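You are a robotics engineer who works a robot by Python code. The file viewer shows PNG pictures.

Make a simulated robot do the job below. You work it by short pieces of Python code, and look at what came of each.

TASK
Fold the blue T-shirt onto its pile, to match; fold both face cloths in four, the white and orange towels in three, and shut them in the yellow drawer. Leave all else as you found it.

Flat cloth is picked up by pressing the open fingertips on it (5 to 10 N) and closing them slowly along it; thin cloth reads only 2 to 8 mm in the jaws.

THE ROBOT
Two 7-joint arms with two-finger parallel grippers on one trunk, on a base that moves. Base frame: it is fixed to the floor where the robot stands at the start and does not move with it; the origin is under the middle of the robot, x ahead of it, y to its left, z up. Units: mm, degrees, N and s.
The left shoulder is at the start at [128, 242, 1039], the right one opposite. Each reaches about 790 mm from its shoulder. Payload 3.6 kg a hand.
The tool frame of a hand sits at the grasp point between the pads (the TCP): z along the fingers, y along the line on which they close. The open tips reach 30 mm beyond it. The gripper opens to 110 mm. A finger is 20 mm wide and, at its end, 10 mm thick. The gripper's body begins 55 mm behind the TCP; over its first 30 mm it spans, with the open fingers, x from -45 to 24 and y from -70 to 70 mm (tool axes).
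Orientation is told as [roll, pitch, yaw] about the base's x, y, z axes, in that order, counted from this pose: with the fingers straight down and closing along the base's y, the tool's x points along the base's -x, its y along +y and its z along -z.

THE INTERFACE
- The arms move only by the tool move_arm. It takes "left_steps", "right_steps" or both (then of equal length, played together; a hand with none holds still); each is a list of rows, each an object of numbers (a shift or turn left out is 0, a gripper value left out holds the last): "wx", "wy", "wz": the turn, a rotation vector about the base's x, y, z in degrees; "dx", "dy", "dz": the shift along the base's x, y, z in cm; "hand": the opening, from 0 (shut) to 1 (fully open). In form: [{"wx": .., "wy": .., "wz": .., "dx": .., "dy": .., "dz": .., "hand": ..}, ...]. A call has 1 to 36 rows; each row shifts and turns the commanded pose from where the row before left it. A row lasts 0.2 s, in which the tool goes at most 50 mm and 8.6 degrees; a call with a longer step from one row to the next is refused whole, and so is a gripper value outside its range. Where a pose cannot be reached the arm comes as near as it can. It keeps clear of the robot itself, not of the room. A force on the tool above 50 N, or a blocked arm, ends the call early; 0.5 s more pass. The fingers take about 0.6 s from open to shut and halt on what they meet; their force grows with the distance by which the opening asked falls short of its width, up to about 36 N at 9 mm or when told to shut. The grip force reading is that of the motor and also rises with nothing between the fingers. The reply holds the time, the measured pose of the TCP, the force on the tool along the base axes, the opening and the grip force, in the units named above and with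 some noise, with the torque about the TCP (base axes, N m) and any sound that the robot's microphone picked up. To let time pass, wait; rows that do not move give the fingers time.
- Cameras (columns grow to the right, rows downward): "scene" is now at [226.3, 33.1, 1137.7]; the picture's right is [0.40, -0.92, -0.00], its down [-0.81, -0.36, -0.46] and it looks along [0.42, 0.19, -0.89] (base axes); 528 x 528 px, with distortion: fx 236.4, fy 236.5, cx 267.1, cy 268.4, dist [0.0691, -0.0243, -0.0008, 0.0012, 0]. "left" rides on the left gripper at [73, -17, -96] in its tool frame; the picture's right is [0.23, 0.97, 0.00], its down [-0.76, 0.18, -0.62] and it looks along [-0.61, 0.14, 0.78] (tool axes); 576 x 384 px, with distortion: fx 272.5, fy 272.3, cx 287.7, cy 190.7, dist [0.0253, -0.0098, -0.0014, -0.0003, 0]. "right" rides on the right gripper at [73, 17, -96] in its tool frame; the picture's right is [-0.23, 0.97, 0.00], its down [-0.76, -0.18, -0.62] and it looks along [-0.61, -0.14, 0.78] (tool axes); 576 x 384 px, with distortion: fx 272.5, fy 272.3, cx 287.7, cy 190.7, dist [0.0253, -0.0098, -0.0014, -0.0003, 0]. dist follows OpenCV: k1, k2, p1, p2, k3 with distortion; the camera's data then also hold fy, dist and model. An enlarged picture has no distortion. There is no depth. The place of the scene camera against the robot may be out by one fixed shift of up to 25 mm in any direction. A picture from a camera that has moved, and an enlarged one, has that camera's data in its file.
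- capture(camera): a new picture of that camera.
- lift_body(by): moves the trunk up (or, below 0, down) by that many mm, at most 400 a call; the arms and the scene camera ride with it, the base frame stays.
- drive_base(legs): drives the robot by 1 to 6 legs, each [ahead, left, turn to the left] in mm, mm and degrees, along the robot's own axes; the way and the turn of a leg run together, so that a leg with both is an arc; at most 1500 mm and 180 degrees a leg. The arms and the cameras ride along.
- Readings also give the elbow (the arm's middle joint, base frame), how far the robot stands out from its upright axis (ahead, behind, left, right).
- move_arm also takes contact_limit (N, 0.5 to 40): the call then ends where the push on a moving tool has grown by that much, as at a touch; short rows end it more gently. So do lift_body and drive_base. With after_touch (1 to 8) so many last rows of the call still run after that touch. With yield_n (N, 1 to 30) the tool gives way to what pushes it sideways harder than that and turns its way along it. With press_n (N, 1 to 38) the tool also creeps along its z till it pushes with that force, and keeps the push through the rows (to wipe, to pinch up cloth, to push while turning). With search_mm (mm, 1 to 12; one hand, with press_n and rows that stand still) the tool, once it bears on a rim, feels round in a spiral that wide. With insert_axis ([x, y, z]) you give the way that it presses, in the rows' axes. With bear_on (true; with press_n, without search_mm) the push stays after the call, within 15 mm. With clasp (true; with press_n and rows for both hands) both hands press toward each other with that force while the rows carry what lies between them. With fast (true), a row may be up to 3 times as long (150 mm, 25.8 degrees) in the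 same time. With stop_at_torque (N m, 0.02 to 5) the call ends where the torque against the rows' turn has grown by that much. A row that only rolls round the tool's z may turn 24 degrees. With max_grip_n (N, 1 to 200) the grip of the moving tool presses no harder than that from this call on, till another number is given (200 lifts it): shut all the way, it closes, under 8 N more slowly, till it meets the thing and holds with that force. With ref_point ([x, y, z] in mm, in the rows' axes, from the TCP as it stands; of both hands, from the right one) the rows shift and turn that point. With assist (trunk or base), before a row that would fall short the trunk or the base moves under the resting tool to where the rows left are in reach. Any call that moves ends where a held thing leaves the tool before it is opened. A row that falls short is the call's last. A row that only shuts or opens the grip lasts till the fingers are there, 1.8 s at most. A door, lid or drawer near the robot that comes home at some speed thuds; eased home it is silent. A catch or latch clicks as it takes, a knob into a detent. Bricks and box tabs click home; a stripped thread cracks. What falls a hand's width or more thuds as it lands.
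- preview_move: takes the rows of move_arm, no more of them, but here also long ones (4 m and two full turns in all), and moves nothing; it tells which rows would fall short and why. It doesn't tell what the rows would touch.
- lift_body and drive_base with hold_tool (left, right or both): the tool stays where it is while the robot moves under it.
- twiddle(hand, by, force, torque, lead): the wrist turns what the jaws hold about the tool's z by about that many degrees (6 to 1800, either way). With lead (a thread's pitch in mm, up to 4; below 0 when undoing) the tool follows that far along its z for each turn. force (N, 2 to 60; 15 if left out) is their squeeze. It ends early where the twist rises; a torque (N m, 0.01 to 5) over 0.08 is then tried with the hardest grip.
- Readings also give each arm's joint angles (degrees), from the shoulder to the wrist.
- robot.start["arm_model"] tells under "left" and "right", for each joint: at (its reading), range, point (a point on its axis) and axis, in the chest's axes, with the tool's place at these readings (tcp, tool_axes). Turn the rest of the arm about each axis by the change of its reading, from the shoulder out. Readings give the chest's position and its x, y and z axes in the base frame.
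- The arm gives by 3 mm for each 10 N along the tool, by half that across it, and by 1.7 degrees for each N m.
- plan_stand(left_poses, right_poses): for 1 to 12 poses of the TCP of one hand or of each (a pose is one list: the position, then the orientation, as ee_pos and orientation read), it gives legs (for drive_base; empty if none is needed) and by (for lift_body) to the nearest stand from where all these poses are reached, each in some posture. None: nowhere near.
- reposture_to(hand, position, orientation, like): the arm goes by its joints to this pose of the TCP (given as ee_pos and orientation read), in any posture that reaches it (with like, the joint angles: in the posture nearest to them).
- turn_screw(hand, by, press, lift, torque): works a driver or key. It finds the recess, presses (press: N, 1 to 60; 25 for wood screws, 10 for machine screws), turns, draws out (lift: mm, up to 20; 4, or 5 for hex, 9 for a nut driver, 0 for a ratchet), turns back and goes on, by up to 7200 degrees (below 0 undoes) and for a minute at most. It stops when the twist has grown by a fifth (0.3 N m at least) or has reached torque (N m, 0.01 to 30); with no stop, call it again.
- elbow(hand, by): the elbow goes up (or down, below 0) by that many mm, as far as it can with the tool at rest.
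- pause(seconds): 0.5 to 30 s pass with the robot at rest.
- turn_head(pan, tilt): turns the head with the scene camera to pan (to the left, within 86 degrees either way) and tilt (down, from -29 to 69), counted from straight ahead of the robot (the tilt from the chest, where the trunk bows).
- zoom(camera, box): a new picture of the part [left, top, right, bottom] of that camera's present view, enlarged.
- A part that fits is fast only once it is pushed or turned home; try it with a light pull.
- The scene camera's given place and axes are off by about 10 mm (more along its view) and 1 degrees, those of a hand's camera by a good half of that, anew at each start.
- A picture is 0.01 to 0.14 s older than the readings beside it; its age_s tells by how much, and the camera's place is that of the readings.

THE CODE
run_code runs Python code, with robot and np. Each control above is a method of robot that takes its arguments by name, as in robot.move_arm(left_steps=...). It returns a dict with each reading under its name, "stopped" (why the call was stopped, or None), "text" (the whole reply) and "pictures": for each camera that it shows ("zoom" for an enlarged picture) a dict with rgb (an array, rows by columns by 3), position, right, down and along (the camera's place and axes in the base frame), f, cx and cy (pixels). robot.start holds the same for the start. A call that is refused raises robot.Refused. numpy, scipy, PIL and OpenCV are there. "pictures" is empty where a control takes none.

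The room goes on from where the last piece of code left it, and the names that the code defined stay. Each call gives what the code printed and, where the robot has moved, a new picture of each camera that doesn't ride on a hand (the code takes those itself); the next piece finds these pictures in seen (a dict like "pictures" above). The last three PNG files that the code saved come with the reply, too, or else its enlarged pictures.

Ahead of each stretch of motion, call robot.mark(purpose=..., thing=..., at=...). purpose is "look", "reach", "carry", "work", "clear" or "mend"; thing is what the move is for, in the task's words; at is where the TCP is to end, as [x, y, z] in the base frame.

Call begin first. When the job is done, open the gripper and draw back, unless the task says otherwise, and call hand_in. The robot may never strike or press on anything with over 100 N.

Request:
begin()

```text
The code runs in /workdir/runs/start0.
t: 0.0
left_ee_pos: [397.8, 247.1, 919.3]
left_orientation: [-0.5, 0.0, -0.1]
left_contact_force: [0.0, 0.0, 0.0]
left_wrist_torque: [0.0, 0.0, 0.0]
left_gripper_width: 109.9
left_grasp_force: 0.1
left_joint angles: [110.2, 64.4, -76.3, 136.3, 145.7, -123.8, 116.2]
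left_elbow: [288.0, 511.1, 1053.2]
right_ee_pos: [406.9, -48.9, 929.5]
right_orientation: [0.1, 0.3, 0.3]
right_contact_force: [0.0, 0.0, 0.0]
right_wrist_torque: [0.0, 0.0, 0.0]
right_gripper_width: 109.9
right_grasp_force: 0.0
right_joint angles: [116.4, 23.0, -82.6, 120.6, -116.3, 116.7, -120.6]
right_elbow: [421.9, -336.8, 1088.0]
trunk travel left (down, up): [-158.0, 605.0]
robot x, y, heading: [-0.3, -0.2, 0.1]
stands out: [490.0, 270.0, 580.0, 400.0]
chest position: [109.8, 0.3, 1044.6]
chest axes: [[0.953, 0.0, -0.3031], [0.0, 1.0, -0.0001], [0.3031, 0.0001, 0.953]]
head pan, tilt: [23.7, 62.5]
at 0 s; pictures: scene
```

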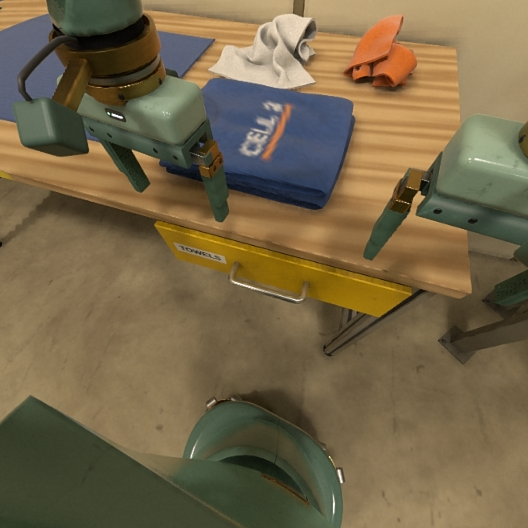

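```python
import json, cv2
from PIL import Image
def show(d, depth=0):
    for k,v in d.items():
        if isinstance(v, dict):
            print(' '*depth+k+':'); show(v, depth+2)
        elif isinstance(v, np.ndarray) and v.size>20:
            print(' '*depth+k, v.shape)
        else:
            print(' '*depth+k, v)
show(robot.start)
print([m for m in dir(robot) if not m.startswith('_')])
for c in ['left','right']:
    r=robot.capture(camera=c)
    p=r['pictures'][c]
    Image.fromarray(p['rgb']).save(f'{c}.png')
    print({k:v for k,v in p.items() if k!='rgb'})
```

```text
stopped None
text t: 0.0
left_ee_pos: [397.8, 247.1, 919.3]
left_orientation: [-0.5, 0.0, -0.1]
left_contact_force: [0.0, 0.0, 0.0]
left_wrist_torque: [0.0, 0.0, 0.0]
left_gripper_width: 109.9
left_grasp_force: 0.1
left_joint angles: [110.2, 64.4, -76.3, 136.3, 145.7, -123.8, 116.2]
left_elbow: [288.0, 511.1, 1053.2]
right_ee_pos: [406.9, -48.9, 929.5]
right_orientation: [0.1, 0.3, 0.3]
right_contact_force: [0.0, 0.0, 0.0]
right_wrist_torque: [0.0, 0.0, 0.0]
right_gripper_width: 109.9
right_grasp_force: 0.0
right_joint angles: [116.4, 23.0, -82.6, 120.6, -116.3, 116.7, -120.6]
right_elbow: [421.9, -336.8, 1088.0]
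trunk travel left (down, up): [-158.0, 605.0]
robot x, y, heading: [-0.3, -0.2, 0.1]
stands out: [490.0, 270.0, 580.0, 400.0]
chest position: [109.8, 0.3, 1044.6]
chest axes: [[0.953, 0.0, -0.3031], [0.0, 1.0, -0.0001], [0.3031, 0.0001, 0.953]]
head pan, tilt: [23.7, 62.5]
t 0.0
left_ee_pos [397.8, 247.1, 919.3]
left_orientation [-0.5, 0.0, -0.1]
left_contact_force [0.0, 0.0, 0.0]
left_wrist_torque [0.0, 0.0, 0.0]
left_gripper_width 109.9
left_grasp_force 0.1
left_joint angles [110.2, 64.4, -76.3, 136.3, 145.7, -123.8, 116.2]
left_elbow [288.0, 511.1, 1053.2]
right_ee_pos [406.9, -48.9, 929.5]
right_orientation [0.1, 0.3, 0.3]
right_contact_force [0.0, 0.0, 0.0]
right_wrist_torque [0.0, 0.0, 0.0]
right_gripper_width 109.9
right_grasp_force 0.0
right_joint angles [116.4, 23.0, -82.6, 120.6, -116.3, 116.7, -120.6]
right_elbow [421.9, -336.8, 1088.0]
trunk travel left (down, up) [-158.0, 605.0]
robot x, y, heading [-0.3, -0.2, 0.1]
stands out [490.0, 270.0, 580.0, 400.0]
chest position [109.8, 0.3, 1044.6]
chest axes [[0.953, 0.0, -0.3031], [0.0, 1.0, -0.0001], [0.3031, 0.0001, 0.953]]
head pan, tilt [23.7, 62.5]
pictures:
  scene:
    position [ 226.3   33.1 1137.7]
    right [ 4.012e-01 -9.160e-01 -2.000e-04]
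    down [-0.8129 -0.356  -0.4609]
    along [ 0.4221  0.1851 -0.8874]
    f 236.4
    cx 267.1
    cy 268.4
    fy 236.5
    dist [ 0.0691 -0.0243 -0.0008  0.0012  0.    ]
    model radial
    age_s 0.046
    rgb (528, 528, 3)
  right:
    position [ 334.3  -32.9 1025.1]
    right [2.224e-01 9.750e-01 4.000e-04]
    down [ 0.7656 -0.175   0.6191]
    along [ 0.6036 -0.1373 -0.7853]
    f 272.5
    cx 287.7
    cy 190.7
    fy 272.3
    dist [ 0.0253 -0.0098 -0.0014 -0.0003  0.    ]
    model radial
    age_s 0.022
    rgb (384, 576, 3)
  left:
    position [ 325.   230.9 1014.9]
    right [-0.2247  0.9744 -0.0092]
    down [0.7621 0.1816 0.6216]
    along [ 0.6073  0.1327 -0.7833]
    f 272.5
    cx 287.7
    cy 190.7
    fy 272.3
    dist [ 0.0253 -0.0098 -0.0014 -0.0003  0.    ]
    model radial
    age_s 0.024
    rgb (384, 576, 3)
arm_model:
  left:
    at [110.17, 64.4, -76.32, 136.31, 145.7, -123.82, 116.17]
    range [[-66.0, 170.0], [-23.0, 147.0], [-147.0, 147.0], [2.0, 144.0], [-164.0, 164.0], [-164.0, 164.0], [-172.0, 172.0]]
    point [[19.2, 173.6, 0.1], [19.2, 241.6, 0.1], [57.2, 326.0, 14.1], [167.3, 510.7, 62.0], [211.3, 433.2, 99.5], [254.0, 248.7, 149.4], [270.8, 248.2, 97.0]]
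    axis [[0.0, -1.0, -0.0001], [-0.3454, -0.0001, 0.9385], [-0.4055, -0.9018, -0.1493], [0.5358, -0.1021, -0.8382], [-0.2185, 0.9421, -0.2544], [-0.8905, 0.3884, 0.2369], [-0.3043, 0.0092, 0.9525]]
    slides [False, False, False, False, False, False, False]
    tcp [311.9, 247.0, -31.6]
    tool_axes [[-0.9526, 0.0024, -0.3043], [0.005, 1.0, -0.0081], [0.3043, -0.0092, -0.9525]]
  right:
    at [116.39, 22.96, -82.6, 120.61, -116.32, 116.67, -120.57]
    range [[-66.0, 170.0], [-23.0, 147.0], [-147.0, 147.0], [2.0, 144.0], [-164.0, 164.0], [-164.0, 164.0], [-172.0, 172.0]]
    point [[19.3, -173.8, 0.1], [19.3, -241.8, 0.1], [96.4, -278.3, 38.4], [285.0, -336.9, 136.3], [294.2, -242.4, 154.5], [260.6, -49.6, 162.1], [277.1, -49.5, 109.6]]
    axis [[0.0, -1.0, -0.0001], [0.4451, 0.0001, -0.8955], [0.8246, -0.39, 0.4098], [-0.4864, -0.1188, 0.8656], [-0.1713, 0.9845, 0.0389], [-0.5639, 0.4376, -0.7003], [0.2995, 0.002, -0.9541]]
    slides [False, False, False, False, False, False, False]
    tcp [317.5, -49.2, -19.2]
    tool_axes [[-0.9541, -0.005, -0.2995], [-0.0054, 1.0, 0.0004], [0.2995, 0.002, -0.9541]]
['Refused', 'start']
{'position': array([ 325. ,  230.9, 1014.9]), 'right': array([-0.2247,  0.9744, -0.0092]), 'down': array([0.7621, 0.1816, 0.6216]), 'along': array([ 0.6073,  0.1327, -0.7833]), 'f': 272.5, 'cx': 287.7, 'cy': 190.7, 'fy': 272.3, 'dist': array([ 0.0253, -0.0098, -0.0014, -0.0003,  0.    ]), 'model': 'radial', 'age_s': 0.024}
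{'position': array([ 334.3,  -32.9, 1025.1]), 'right': array([2.224e-01, 9.750e-01, 4.000e-04]), 'down': array([ 0.7656, -0.175 ,  0.6191]), 'along': array([ 0.6036, -0.1373, -0.7853]), 'f': 272.5, 'cx': 287.7, 'cy': 190.7, 'fy': 272.3, 'dist': array([ 0.0253, -0.0098, -0.0014, -0.0003,  0.    ]), 'model': 'radial', 'age_s': 0.022}
at 0 s; pictures: left.png, right.png
```

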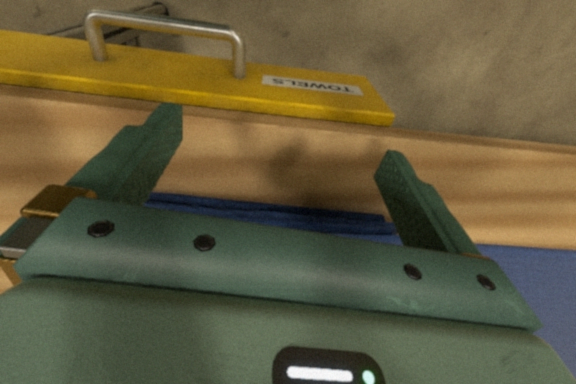

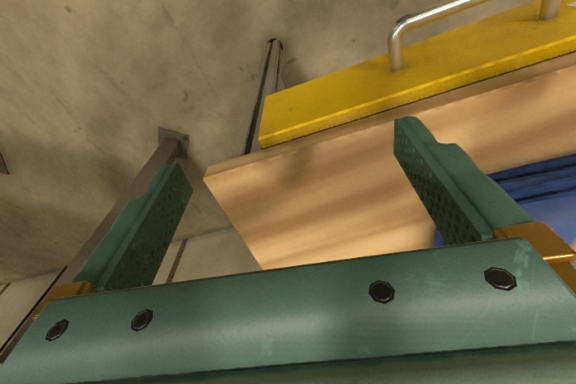

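```python
robot.mark(purpose="look", thing="table with T-shirt, towels and face cloths", at=[397.8,247.1,919.3])
r=robot.turn_head(pan=45, tilt=30)
print(r['text'])
S1=r['pictures']['scene']
print({k:v for k,v in S1.items() if k!='rgb'})
Image.fromarray(S1['rgb']).resize((1056,1056),Image.LANCZOS).save('s1.png')
```

```text
t: 1.4
left_ee_pos: [397.8, 247.1, 919.3]
left_orientation: [-0.5, 0.0, -0.1]
left_contact_force: [0.0, 0.0, 0.0]
left_wrist_torque: [0.0, -0.01, 0.0]
left_gripper_width: 109.9
left_grasp_force: 0.0
left_joint angles: [110.2, 64.4, -76.3, 136.3, 145.7, -123.8, 116.2]
left_elbow: [288.0, 511.1, 1053.2]
right_ee_pos: [406.9, -48.9, 929.5]
right_orientation: [0.1, 0.3, 0.3]
right_contact_force: [0.2, 0.0, 0.0]
right_wrist_torque: [0.0, 0.02, 0.0]
right_gripper_width: 109.9
right_grasp_force: 0.1
right_joint angles: [116.4, 23.0, -82.6, 120.6, -116.3, 116.7, -120.6]
right_elbow: [421.9, -336.8, 1088.0]
trunk travel left (down, up): [-158.0, 605.0]
robot x, y, heading: [-0.3, -0.2, 0.1]
stands out: [490.0, 270.0, 580.0, 400.0]
chest position: [109.8, 0.3, 1044.6]
chest axes: [[0.953, 0.0, -0.3031], [0.0, 1.0, -0.0001], [0.3031, 0.0001, 0.953]]
head pan, tilt: [45.1, 30.1]
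Traceback (most recent call last):
  File "code2", line 5, in <module>
    S1=r['pictures']['scene']
       ~~~~~~~~~~~~~^^^^^^^^^
KeyError: 'scene'
at 1 s; pictures: scene
```

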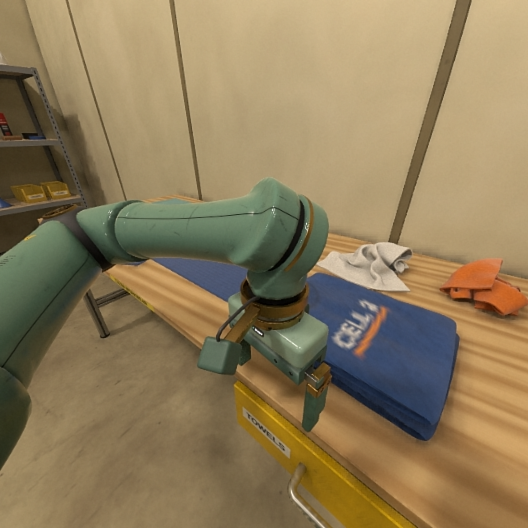

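```python
def K_(p): return np.array([[p['f'],0,p['cx']],[0,p.get('fy',p['f']),p['cy']],[0,0,1.]])
def D_(p): return np.array(p.get('dist',np.zeros(5)),float) if p.get('dist',None) is not None else np.zeros(5)
def R_(p): return np.array([p['right'],p['down'],p['along']],float)
def ray(p,u,v):
    n=cv2.undistortPoints(np.array([[[u,v]]],float),K_(p),D_(p))[0,0]
    d=R_(p).T@np.array([n[0],n[1],1.]); return np.array(p['position'],float), d/np.linalg.norm(d)
def onz(p,u,v,z):
    o,d=ray(p,u,v); return o+d*(z-o[2])/d[2]
def tri(obs):
    A=np.zeros((3,3));b=np.zeros(3);rs=[]
    for p,u,v in obs:
        o,d=ray(p,u,v);M=np.eye(3)-np.outer(d,d);A+=M;b+=M@o;rs.append((o,M))
    x=np.linalg.solve(A,b); return x,[round(float(np.linalg.norm(M@(x-o))),1) for o,M in rs]
def proj(p,X):
    X=np.atleast_2d(np.array(X,float)); c=(X-np.array(p['position']))@R_(p).T
    x=c[:,0]/c[:,2];y=c[:,1]/c[:,2];k=D_(p);r2=x*x+y*y
    g=1+k[0]*r2+k[1]*r2**2+k[4]*r2**3
    xd=x*g+2*k[2]*x*y+k[3]*(r2+2*x*x); yd=y*g+k[2]*(r2+2*y*y)+2*k[3]*x*y
    uv=np.stack([p['f']*xd+p['cx'],p.get('fy',p['f'])*yd+p['cy']],1)
    uv[(c[:,2]<=0)|(r2>3.0)]=-1e4
    return uv
def ortho(p,z,xr,yr,s=1.0,grid=50,name=None):
    # picture: up = +x, left = +y
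    xs=np.arange(xr[1],xr[0],-1/s); ys=np.arange(yr[1],yr[0],-1/s)
    Y,X=np.meshgrid(ys,xs)
    uv=proj(p,np.stack([X.ravel(),Y.ravel(),np.full(X.size,z)],1)).astype(np.float32)
    im=cv2.remap(p['rgb'],uv[:,0].reshape(X.shape),uv[:,1].reshape(X.shape),cv2.INTER_CUBIC)
    raw=im.copy()
    if grid:
        ov=im.copy()
        for x in np.arange(np.ceil(xr[0]/grid)*grid,xr[1],grid):
            r=int(round((xr[1]-x)*s)); cv2.line(ov,(0,r),(im.shape[1],r),(255,255,255),1)
        for y in np.arange(np.ceil(yr[0]/grid)*grid,yr[1],grid):
            c=int(round((yr[1]-y)*s)); cv2.line(ov,(c,0),(c,im.shape[0]),(255,255,255),1)
        im=cv2.addWeighted(im,0.75,ov,0.25,0)
        for x in np.arange(np.ceil(xr[0]/grid)*grid,xr[1],grid):
            r=int(round((xr[1]-x)*s)); cv2.putText(im,str(int(x)),(2,r-2),0,0.4,(255,255,0),1,cv2.LINE_AA)
        for y in np.arange(np.ceil(yr[0]/grid)*grid,yr[1],grid):
            c=int(round((yr[1]-y)*s)); cv2.putText(im,str(int(y)),(c+2,12),0,0.4,(0,255,255),1,cv2.LINE_AA)
    if name: Image.fromarray(im).save(name)
    return raw
def cap(c): return robot.capture(camera=c)['pictures'][c]
def zoom(c,box): return robot.zoom(camera=c,box=box)['pictures']['zoom']
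def save(p,name,k=1):
    im=Image.fromarray(p['rgb'])
    if k!=1: im=im.resize((int(im.width*k),int(im.height*k)),Image.LANCZOS)
    im.save(name)
P0=robot.start['pictures']
S1=seen['scene']
print(tri([(P0['scene'],471,292),(P0['right'],204,177)]))
print('drawer top right', tri([(P0['scene'],413,291),(P0['right'],260,143)]))
print('drawer top left', tri([(P0['scene'],155,224),(P0['left'],393,121),(S1,236,384)]))
print('handle L base', tri([(P0['scene'],237,265),(P0['left'],239,75),(S1,301,467)]))
print('handle R base', tri([(P0['scene'],306,285),(P0['left'],100,58),(P0['right'],397,68)]))
z=zoom('scene',[0,140,264,404]); print({k:v for k,v in z.items() if k!='rgb'}, z['rgb'].shape); save(z,'z.png')
```

```text
(array([357.60428558, -68.87571825, 970.60589569]), [12.3, 12.3])
drawer top right (array([390.88337188, -68.03517188, 892.85294922]), [10.2, 10.2])
drawer top left (array([409.56322278, 351.81446436, 757.60604326]), [2.8, 5.6, 7.0])
handle L base (array([427.30479782, 191.68063187, 673.34369466]), [3.0, 4.2, 6.1])
handle R base (array([433.53648055,  52.34214826, 711.54766196]), [16.2, 5.4, 11.7])
{'position': array([ 239.3,   88.6, 1197.9]), 'right': array([ 7.079e-01, -7.063e-01, -4.000e-04]), 'down': array([-0.3547, -0.355 , -0.865 ]), 'along': array([ 0.6108,  0.6125, -0.5018]), 'f': 481.8, 'cx': 527.8, 'cy': 256.6, 'age_s': 0.026} (528, 528, 3)
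at 1 s; pictures: z.png
```

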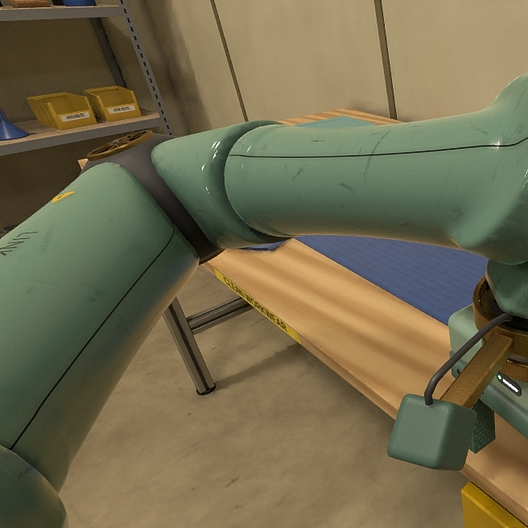

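```python
ortho(P0['scene'],780,(250,1050),(-200,1000),s=0.8,grid=100,name='a.png')
ortho(S1,780,(250,1250),(-200,1900),s=0.55,grid=100,name='b.png')
print(tri([(P0['scene'],321,209),(S1,425,440)]), tri([(P0['scene'],353,101),(S1,457,322)]), tri([(P0['scene'],402,15),(S1,502,259)]), tri([(P0['scene'],315,84),(S1,409,290)]))
```

```text
(array([511.84391287,  59.74866769, 829.18472594]), [0.0, 0.0]) (array([752.73355174,  83.15605594, 868.91763011]), [0.6, 0.6]) (array([1047.25986391,   61.2802363 ,  904.23520221]), [1.1, 1.1]) (array([911.89932798, 201.68199672, 805.29876869]), [0.7, 0.7])
at 1 s; pictures: a.png, b.png
```

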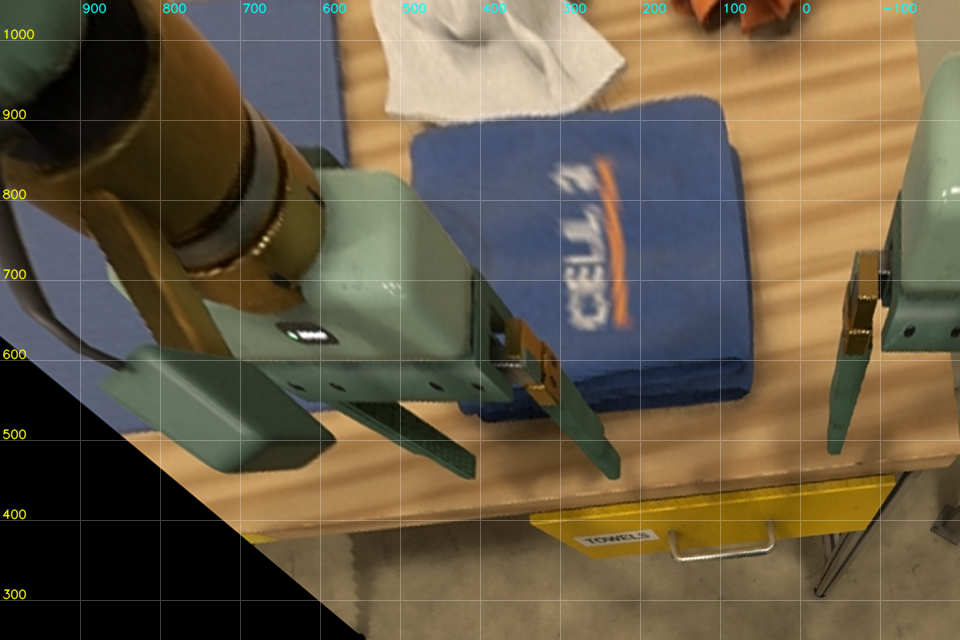

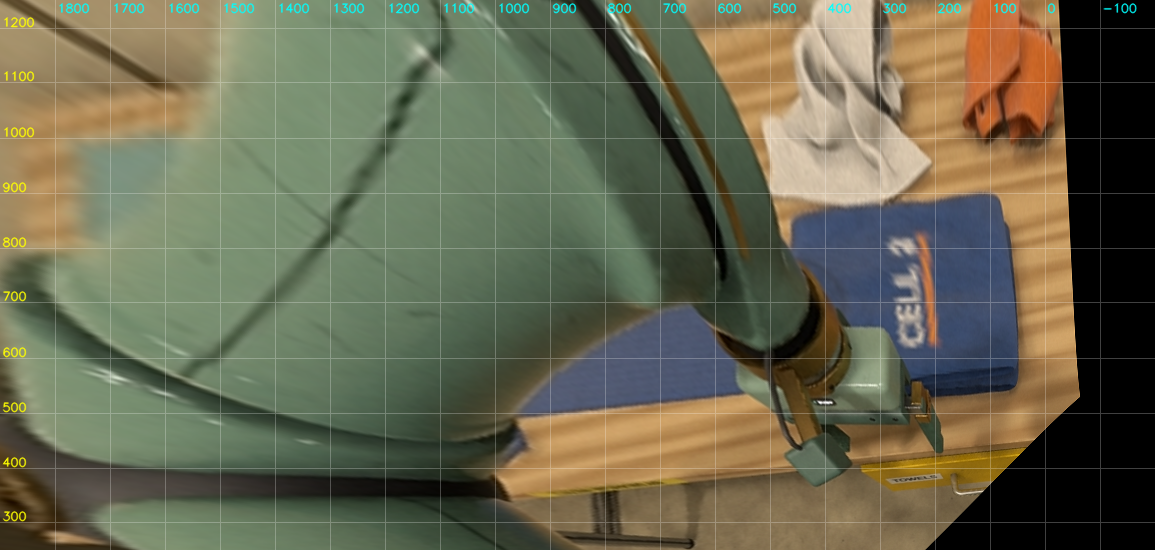

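```python
robot.mark(purpose="look", thing="table with T-shirt, towels and face cloths", at=[397.8,247.1,919.3])
r=robot.lift_body(by=280, hold_tool='both')
print(r['text'])
S2=cap('scene'); print({k:v for k,v in S2.items() if k!='rgb'})
save(S2,'a.png',2)
```

```text
t: 6.0
left_ee_pos: [397.3, 246.4, 918.4]
left_orientation: [-0.6, 0.0, 0.0]
left_contact_force: [0.0, 0.0, 0.3]
left_wrist_torque: [-0.01, 0.02, 0.0]
left_gripper_width: 109.9
left_grasp_force: 0.1
left_joint angles: [57.9, 50.1, -84.2, 103.8, 89.0, -88.8, 82.2]
left_elbow: [222.9, 462.1, 1196.0]
right_ee_pos: [406.4, -49.1, 928.8]
right_orientation: [0.3, 0.4, 0.2]
right_contact_force: [-0.2, -0.1, 0.1]
right_wrist_torque: [0.01, -0.03, 0.02]
right_gripper_width: 109.9
right_grasp_force: 0.1
right_joint angles: [74.6, 17.7, -103.8, 91.1, -133.0, 84.8, -126.3]
right_elbow: [326.9, -310.1, 1218.2]
trunk travel left (down, up): [-438.0, 325.0]
robot x, y, heading: [-0.3, -0.2, 0.1]
stands out: [470.0, 270.0, 530.0, 380.0]
chest position: [19.5, -0.0, 1322.7]
chest axes: [[0.9986, 0.0, -0.0535], [0.0, 1.0, -0.0001], [0.0535, 0.0001, 0.9986]]
head pan, tilt: [45.1, 30.1]
{'position': array([ 123.5,   88.6, 1483.4]), 'right': array([ 7.080e-01, -7.062e-01, -1.000e-04]), 'down': array([-0.3542, -0.3549, -0.8652]), 'along': array([ 0.6109,  0.6126, -0.5014]), 'f': 236.4, 'cx': 267.1, 'cy': 268.4, 'fy': 236.5, 'dist': array([ 0.0691, -0.0243, -0.0008,  0.0012,  0.    ]), 'model': 'radial', 'age_s': 0.023}
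at 6 s; pictures: scene, a.png
```

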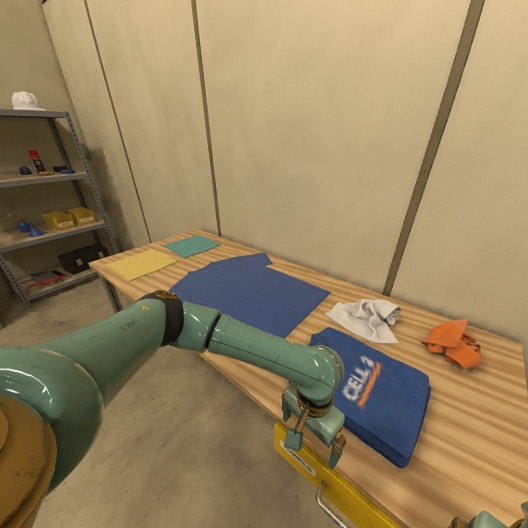

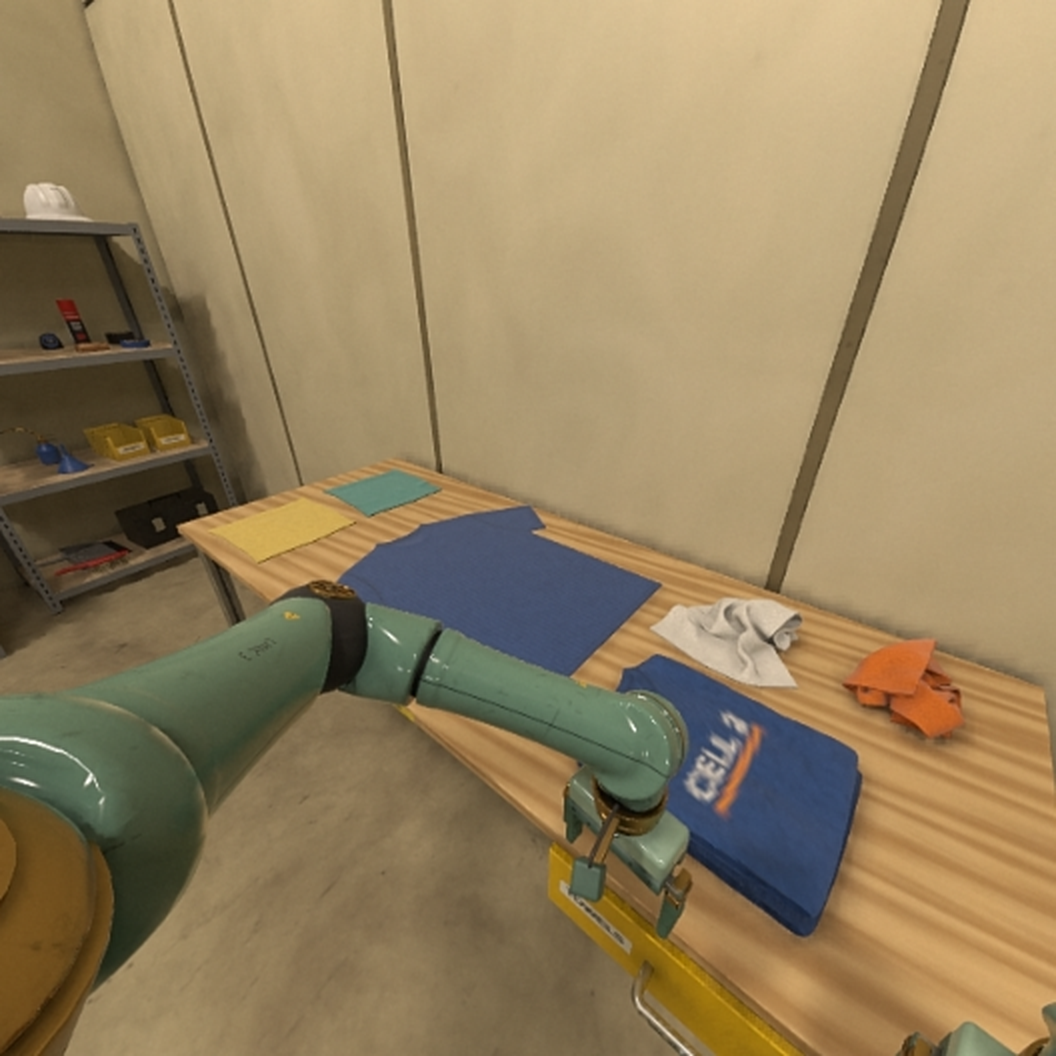

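```python
print('white corner',tri([(P0['scene'],315,84),(S1,409,290),(S2,397.5,343)]))
print('white corner2',tri([(P0['scene'],208,69),(S1,317,264),(S2,325.5,314)]))
print('pile near right bottom',tri([(P0['scene'],321,209),(S1,425,440),(S2,403,467)]))
print('shirt far hem',tri([(P0['scene'],215,40),(S2,331,292)]))
print('table far right',tri([(P0['scene'],457,48),(S2,522,344)]))
print('drawer top left', tri([(P0['scene'],155,224),(S1,236,384),(S2,275.5,424)]))
print('pile top far right', tri([(P0['scene'],353,101),(S1,457,322),(S2,429,376)]))
ortho(S2,780,(200,1250),(-250,2000),s=0.65,grid=100,name='a.png')
save(zoom('scene',[290,290,500,500]),'b.png',2)
save(zoom('scene',[80,180,340,380]),'c.png',2)
```

```text
white corner (array([889.4358055 , 196.44583534, 817.13804741]), [1.3, 1.9, 1.2])
white corner2 (array([829.93721503, 455.0188759 , 823.96232096]), [3.5, 3.5, 1.3])
pile near right bottom (array([513.03840601,  58.1924194 , 828.52867585]), [1.7, 1.6, 3.3])
shirt far hem (array([996.52208439, 532.4236643 , 812.53081423]), [1.8, 1.8])
table far right (array([1191.61306154, -100.98653232,  817.79265978]), [2.1, 2.1])
drawer top left (array([390.47530263, 322.97609902, 794.73334378]), [0.4, 1.5, 1.7])
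pile top far right (array([779.03943016,  83.23672589, 854.68162807]), [2.9, 1.9, 2.6])
at 6 s; pictures: a.png, b.png, c.png
```

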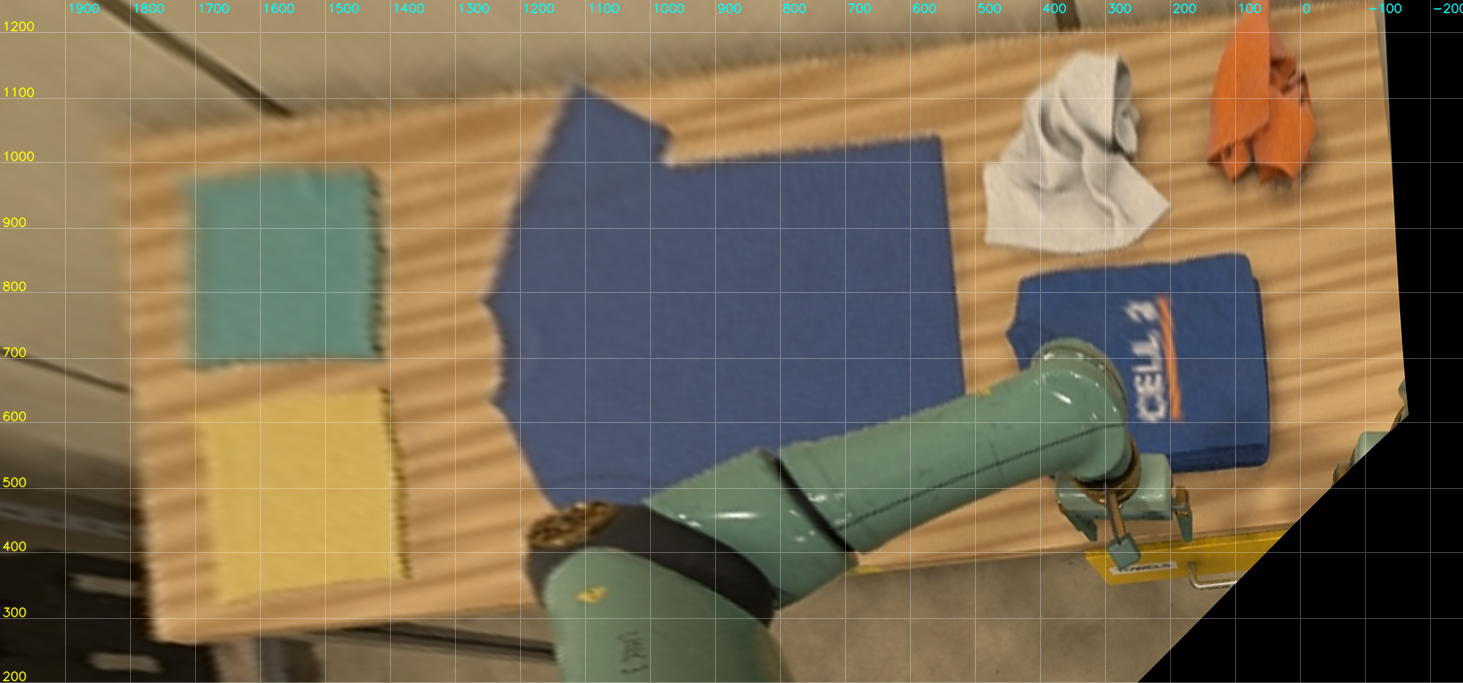

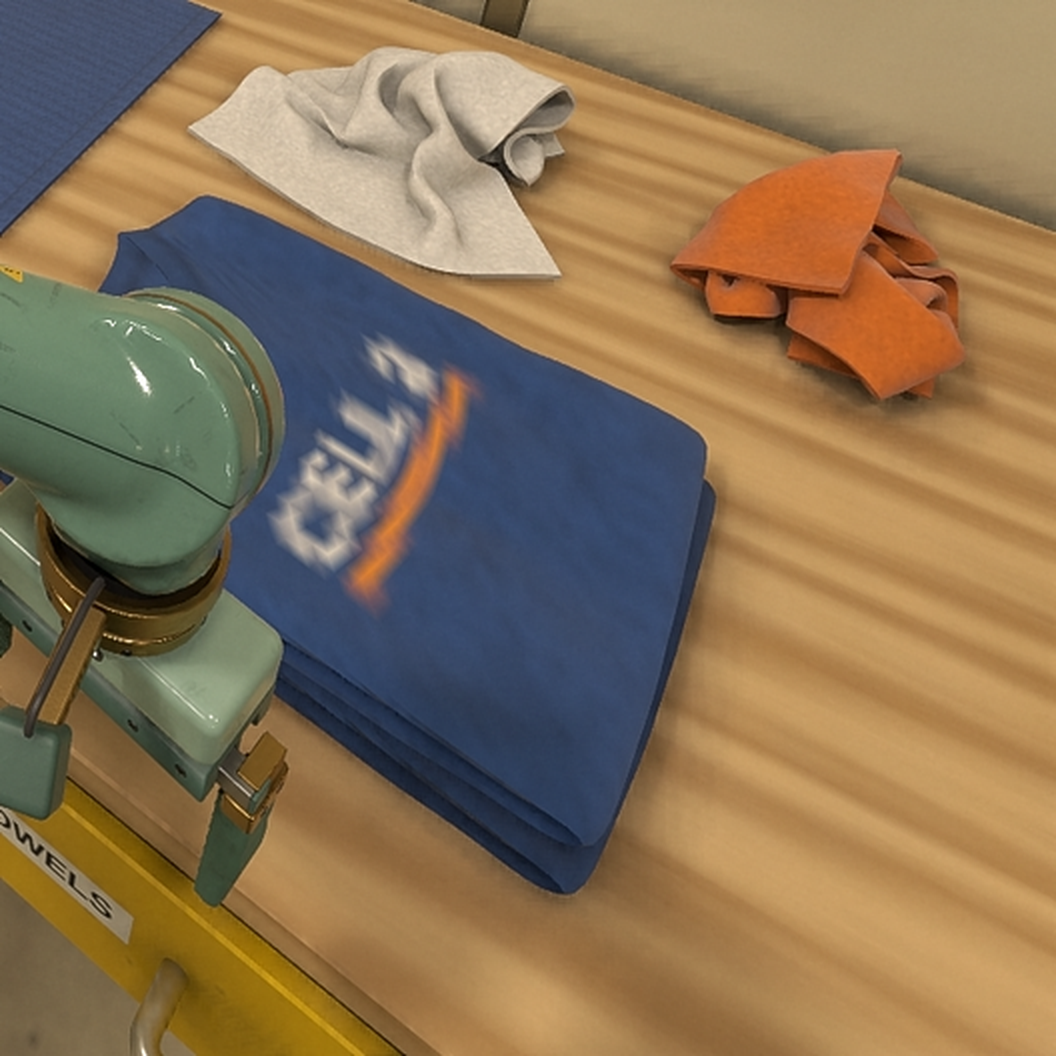

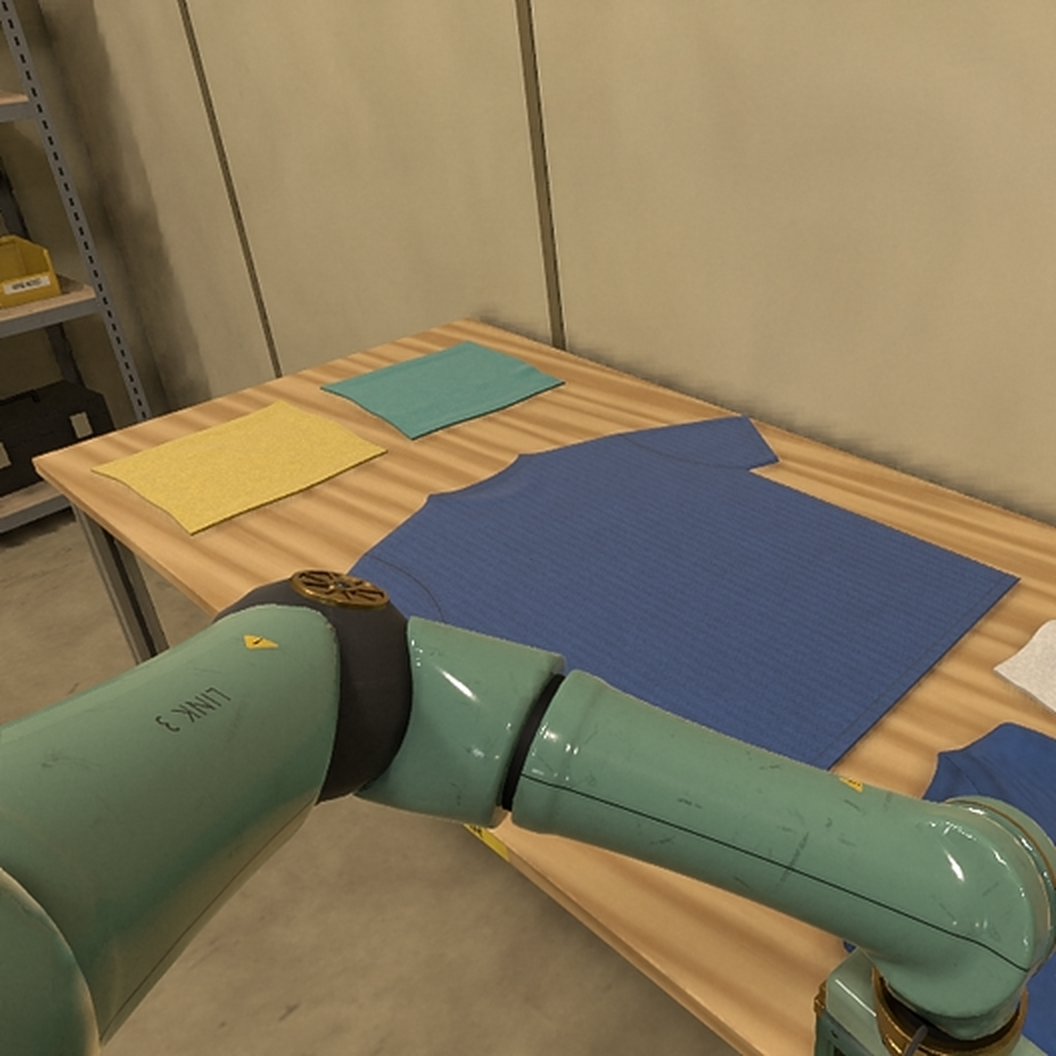

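```python
import time
ZT=818
for nm,(p,u,v) in dict(nearleft=(S2,88.5,263),farleft=(S2,197,229.5),farright=(S2,522,344),nearright=(P0['scene'],471,290),edge0=(P0['scene'],0,171),edge1=(S2,207,351)).items():
    print(nm,onz(p,u,v,ZT).round(0))
ortho(S2,ZT,(200,1250),(-250,2000),s=0.65,grid=100,name='a.png')
ortho(P0['scene'],855,(400,900),(-50,500),s=2,grid=50,name='b.png')
ortho(S2,855,(400,900),(-50,500),s=2,grid=50,name='c.png')
```

```text
nearleft [ 259. 1660.  818.]
farleft [ 974. 1712.  818.]
farright [1192. -103.  818.]
nearright [ 462. -176.  818.]
edge0 [365. 628. 818.]
edge1 [381. 644. 818.]
at 6 s; pictures: a.png, b.png, c.png
```

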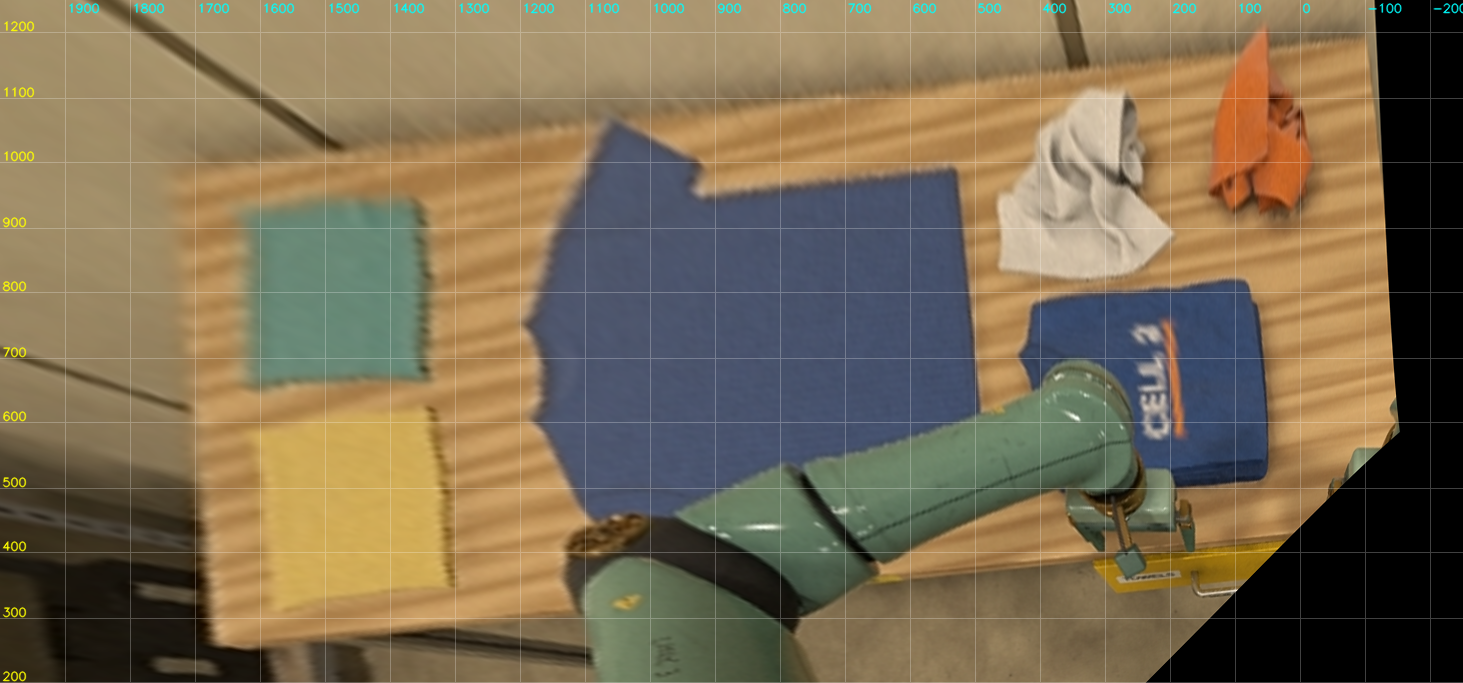

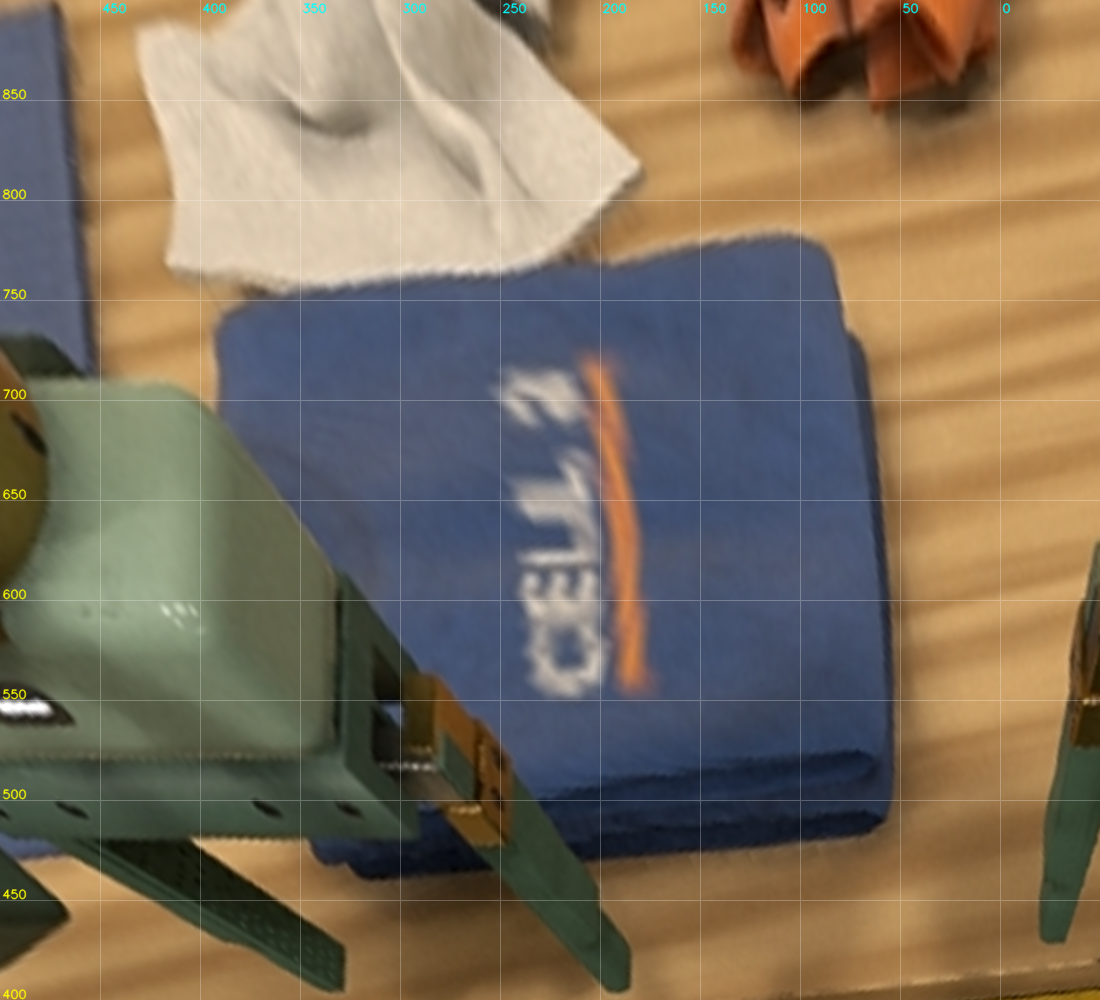

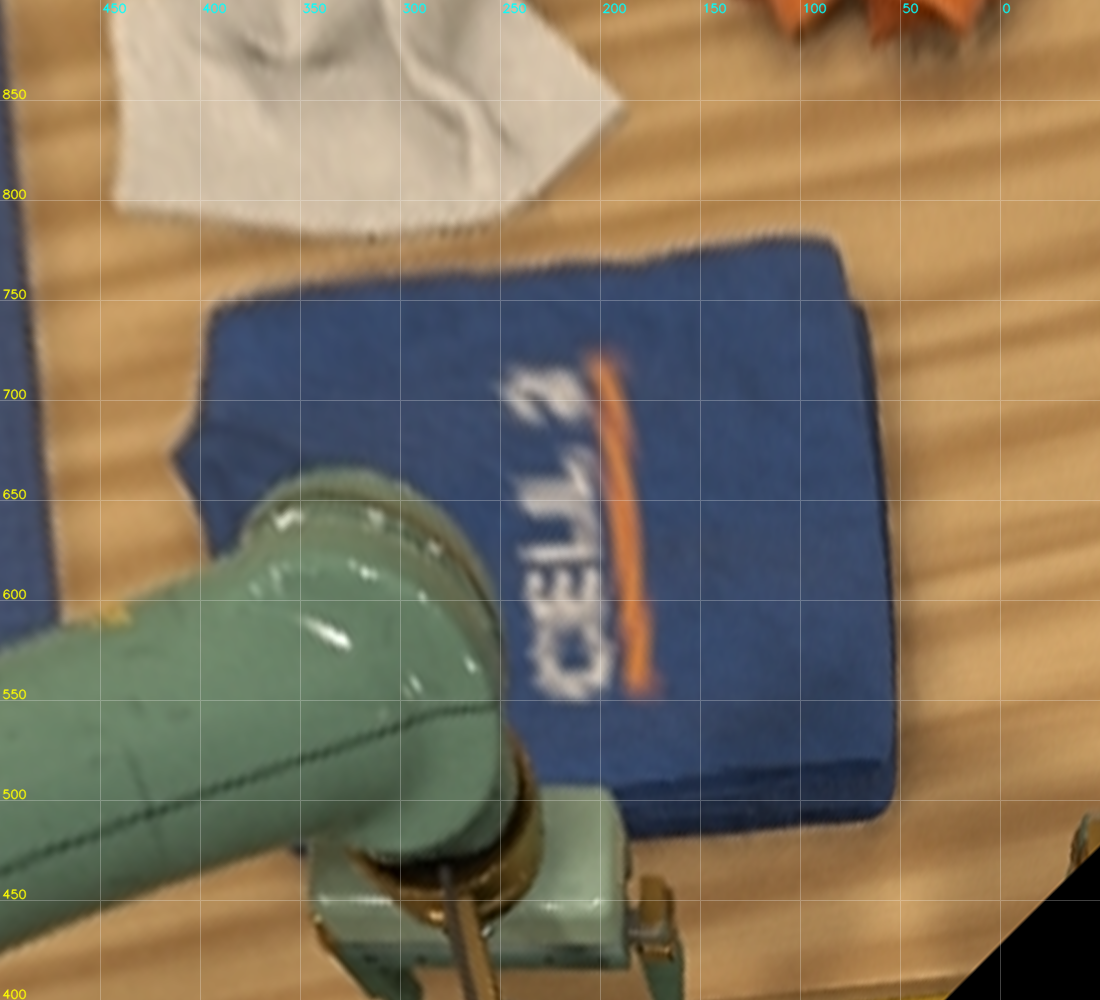

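```python
for z in [0,150,250,350]:
    print(z,onz(P0['scene'],245,403,z).round(0),onz(P0['scene'],186,455,z).round(0),onz(P0['scene'],342,490,z).round(0))
Image.fromarray(P0['scene']['rgb'][330:,:420]).resize((1260,594),Image.LANCZOS).save('a.png')
for x in [600,700,750,800,850,900,950,1000]:
    for pitch in [0,-25]:
        try:
            r=robot.plan_stand(left_poses=[[x,250,848,0,pitch,0]],right_poses=[[x,-250,848,0,pitch,0]])
            print(x,pitch,r['text'])
        except Exception as e: print(x,pitch,e)
```

```text
0 [157. 103.   0.] [-78. 233.   0.] [  62. -328.    0.]
150 [167.  94. 150.] [-38. 207. 150.] [  84. -280.  150.]
250 [173.  88. 250.] [-11. 189. 250.] [  98. -248.  250.]
350 [179.  82. 350.] [ 15. 172. 350.] [ 113. -217.  350.]
600 0 legs: []
by: -300.0
600 -25 legs: []
by: -200.0
700 0 legs: [[150.0, 0.0, 0.0]]
by: -200.0
700 -25 legs: []
by: -300.0
750 0 legs: [[150.0, 0.0, 0.0]]
by: -300.0
750 -25 legs: [[75.0, 0.0, 0.0]]
by: -300.0
800 0 legs: [[225.0, 0.0, 0.0]]
by: -300.0
800 -25 legs: [[225.0, 0.0, 0.0]]
by: -100.0
850 0 legs: [[225.0, 0.0, 0.0]]
by: -300.0
850 -25 legs: [[150.0, 0.0, 0.0]]
by: -300.0
900 0 legs: [[300.0, 150.0, 0.0]]
by: -200.0
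900 -25 legs: [[225.0, 0.0, 0.0]]
by: -300.0
950 0 legs: None
by: None
950 -25 legs: [[225.0, 0.0, 0.0]]
by: -300.0
1000 0 legs: None
by: None
1000 -25 legs: [[225.0, 0.0, 0.0]]
by: -300.0
at 6 s; pictures: scene, a.png
```

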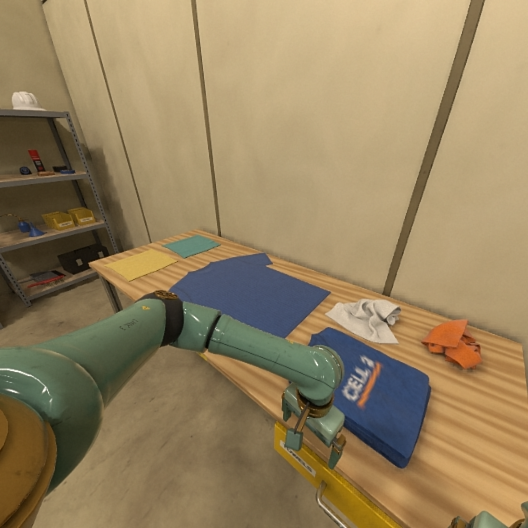

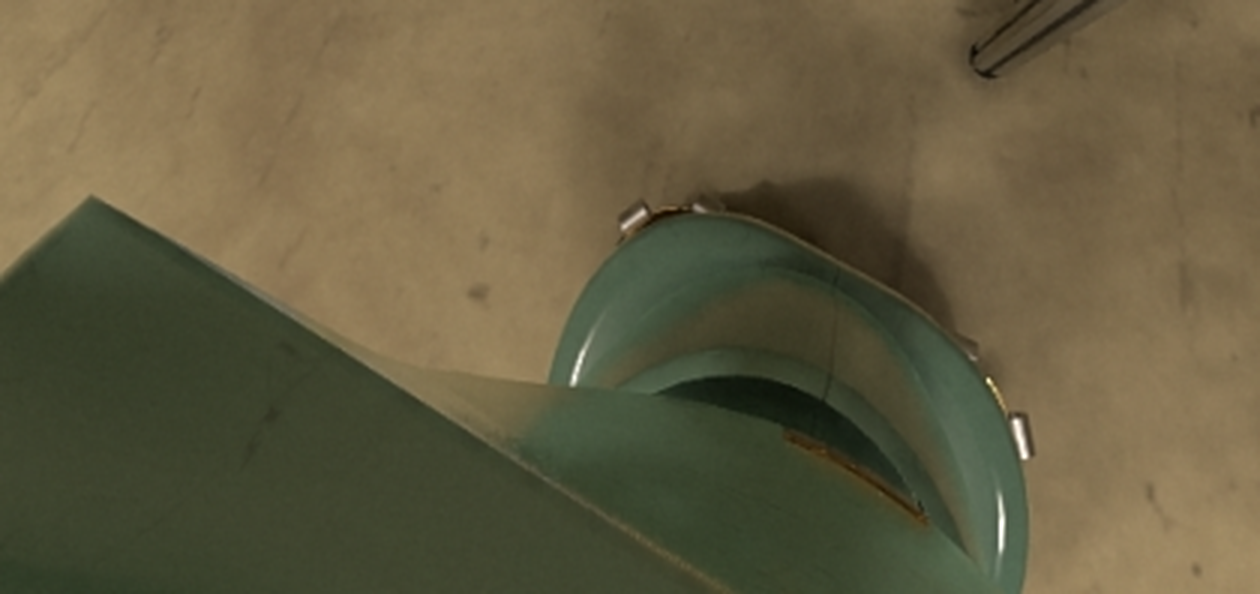

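```python
LOG=[]
def st(r,full=False):
    global R
    R=r; LOG.append({k:v for k,v in r.items() if k not in('pictures','text')})
    if full: print(r['text']); return r
    s=f"t={r['t']} stop={r['stopped']}"
    for h in ['left','right']:
        s+=f"\n {h[0]}: p={r[h+'_ee_pos']} o={r[h+'_orientation']} F={r[h+'_contact_force']} w={r[h+'_gripper_width']} g={r[h+'_grasp_force']} q={r[h+'_joint angles']}"
    known=('t:','left_','right_','trunk travel','robot x','stands out','chest ','head pan')
    for l in r['text'].split('\n'):
        if not l.startswith(known): s+='\n  >> '+l
    print(s); return r
robot.mark(purpose="reach", thing="blue T-shirt", at=[400,970,918])
r=st(robot.drive_base(legs=[[60,680,6.3]]),True)
r=st(robot.turn_head(pan=0,tilt=52))
S3=cap('scene'); print({k:v for k,v in S3.items() if k!='rgb'})
save(S3,'a.png',2)
ortho(S3,ZT,(200,1250),(0,1800),s=0.8,grid=100,name='b.png')
```

```text
t: 10.3
left_ee_pos: [372.7, 979.3, 918.9]
left_orientation: [-0.7, 0.0, 8.0]
left_contact_force: [0.5, 0.1, 0.4]
left_wrist_torque: [-0.01, 0.08, -0.01]
left_gripper_width: 109.9
left_grasp_force: 0.1
left_joint angles: [57.9, 50.3, -84.1, 104.0, 89.1, -88.8, 82.2]
left_elbow: [168.9, 1167.9, 1196.9]
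right_ee_pos: [423.1, 687.5, 929.5]
right_orientation: [0.2, 0.4, 8.2]
right_contact_force: [0.0, 0.5, -0.3]
right_wrist_torque: [-0.06, -0.01, 0.02]
right_gripper_width: 109.9
right_grasp_force: 0.1
right_joint angles: [74.7, 17.8, -103.8, 91.2, -133.0, 84.9, -126.3]
right_elbow: [380.0, 417.1, 1219.1]
trunk travel left (down, up): [-436.0, 327.0]
robot x, y, heading: [12.3, 679.8, 8.0]
stands out: [470.0, 290.0, 530.0, 380.0]
chest position: [33.1, 683.1, 1322.7]
chest axes: [[0.9889, 0.1385, -0.0542], [-0.1387, 0.9903, -0.0017], [0.0534, 0.0092, 0.9985]]
head pan, tilt: [45.1, 30.1]
t=11.8 stop=None
 l: p=[372.8, 977.7, 919.4] o=[-0.5, -0.1, 8.0] F=[0.0, 0.1, 0.2] w=109.9 g=0.0 q=[58.0, 50.3, -84.1, 104.0, 89.1, -88.9, 82.3]
 r: p=[423.2, 685.8, 929.7] o=[0.3, 0.4, 8.1] F=[-0.1, 0.0, 0.1] w=109.9 g=0.0 q=[74.7, 17.8, -103.8, 91.2, -133.0, 84.9, -126.3]
{'position': array([ 147.2,  696.7, 1439.7]), 'right': array([ 1.393e-01, -9.903e-01,  1.000e-04]), 'down': array([-0.781 , -0.1099, -0.6148]), 'along': array([ 0.6088,  0.0856, -0.7887]), 'f': 236.4, 'cx': 267.1, 'cy': 268.4, 'fy': 236.5, 'dist': array([ 0.0691, -0.0243, -0.0008,  0.0012,  0.    ]), 'model': 'radial', 'age_s': 0.028}
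at 12 s; pictures: scene, a.png, b.png
```

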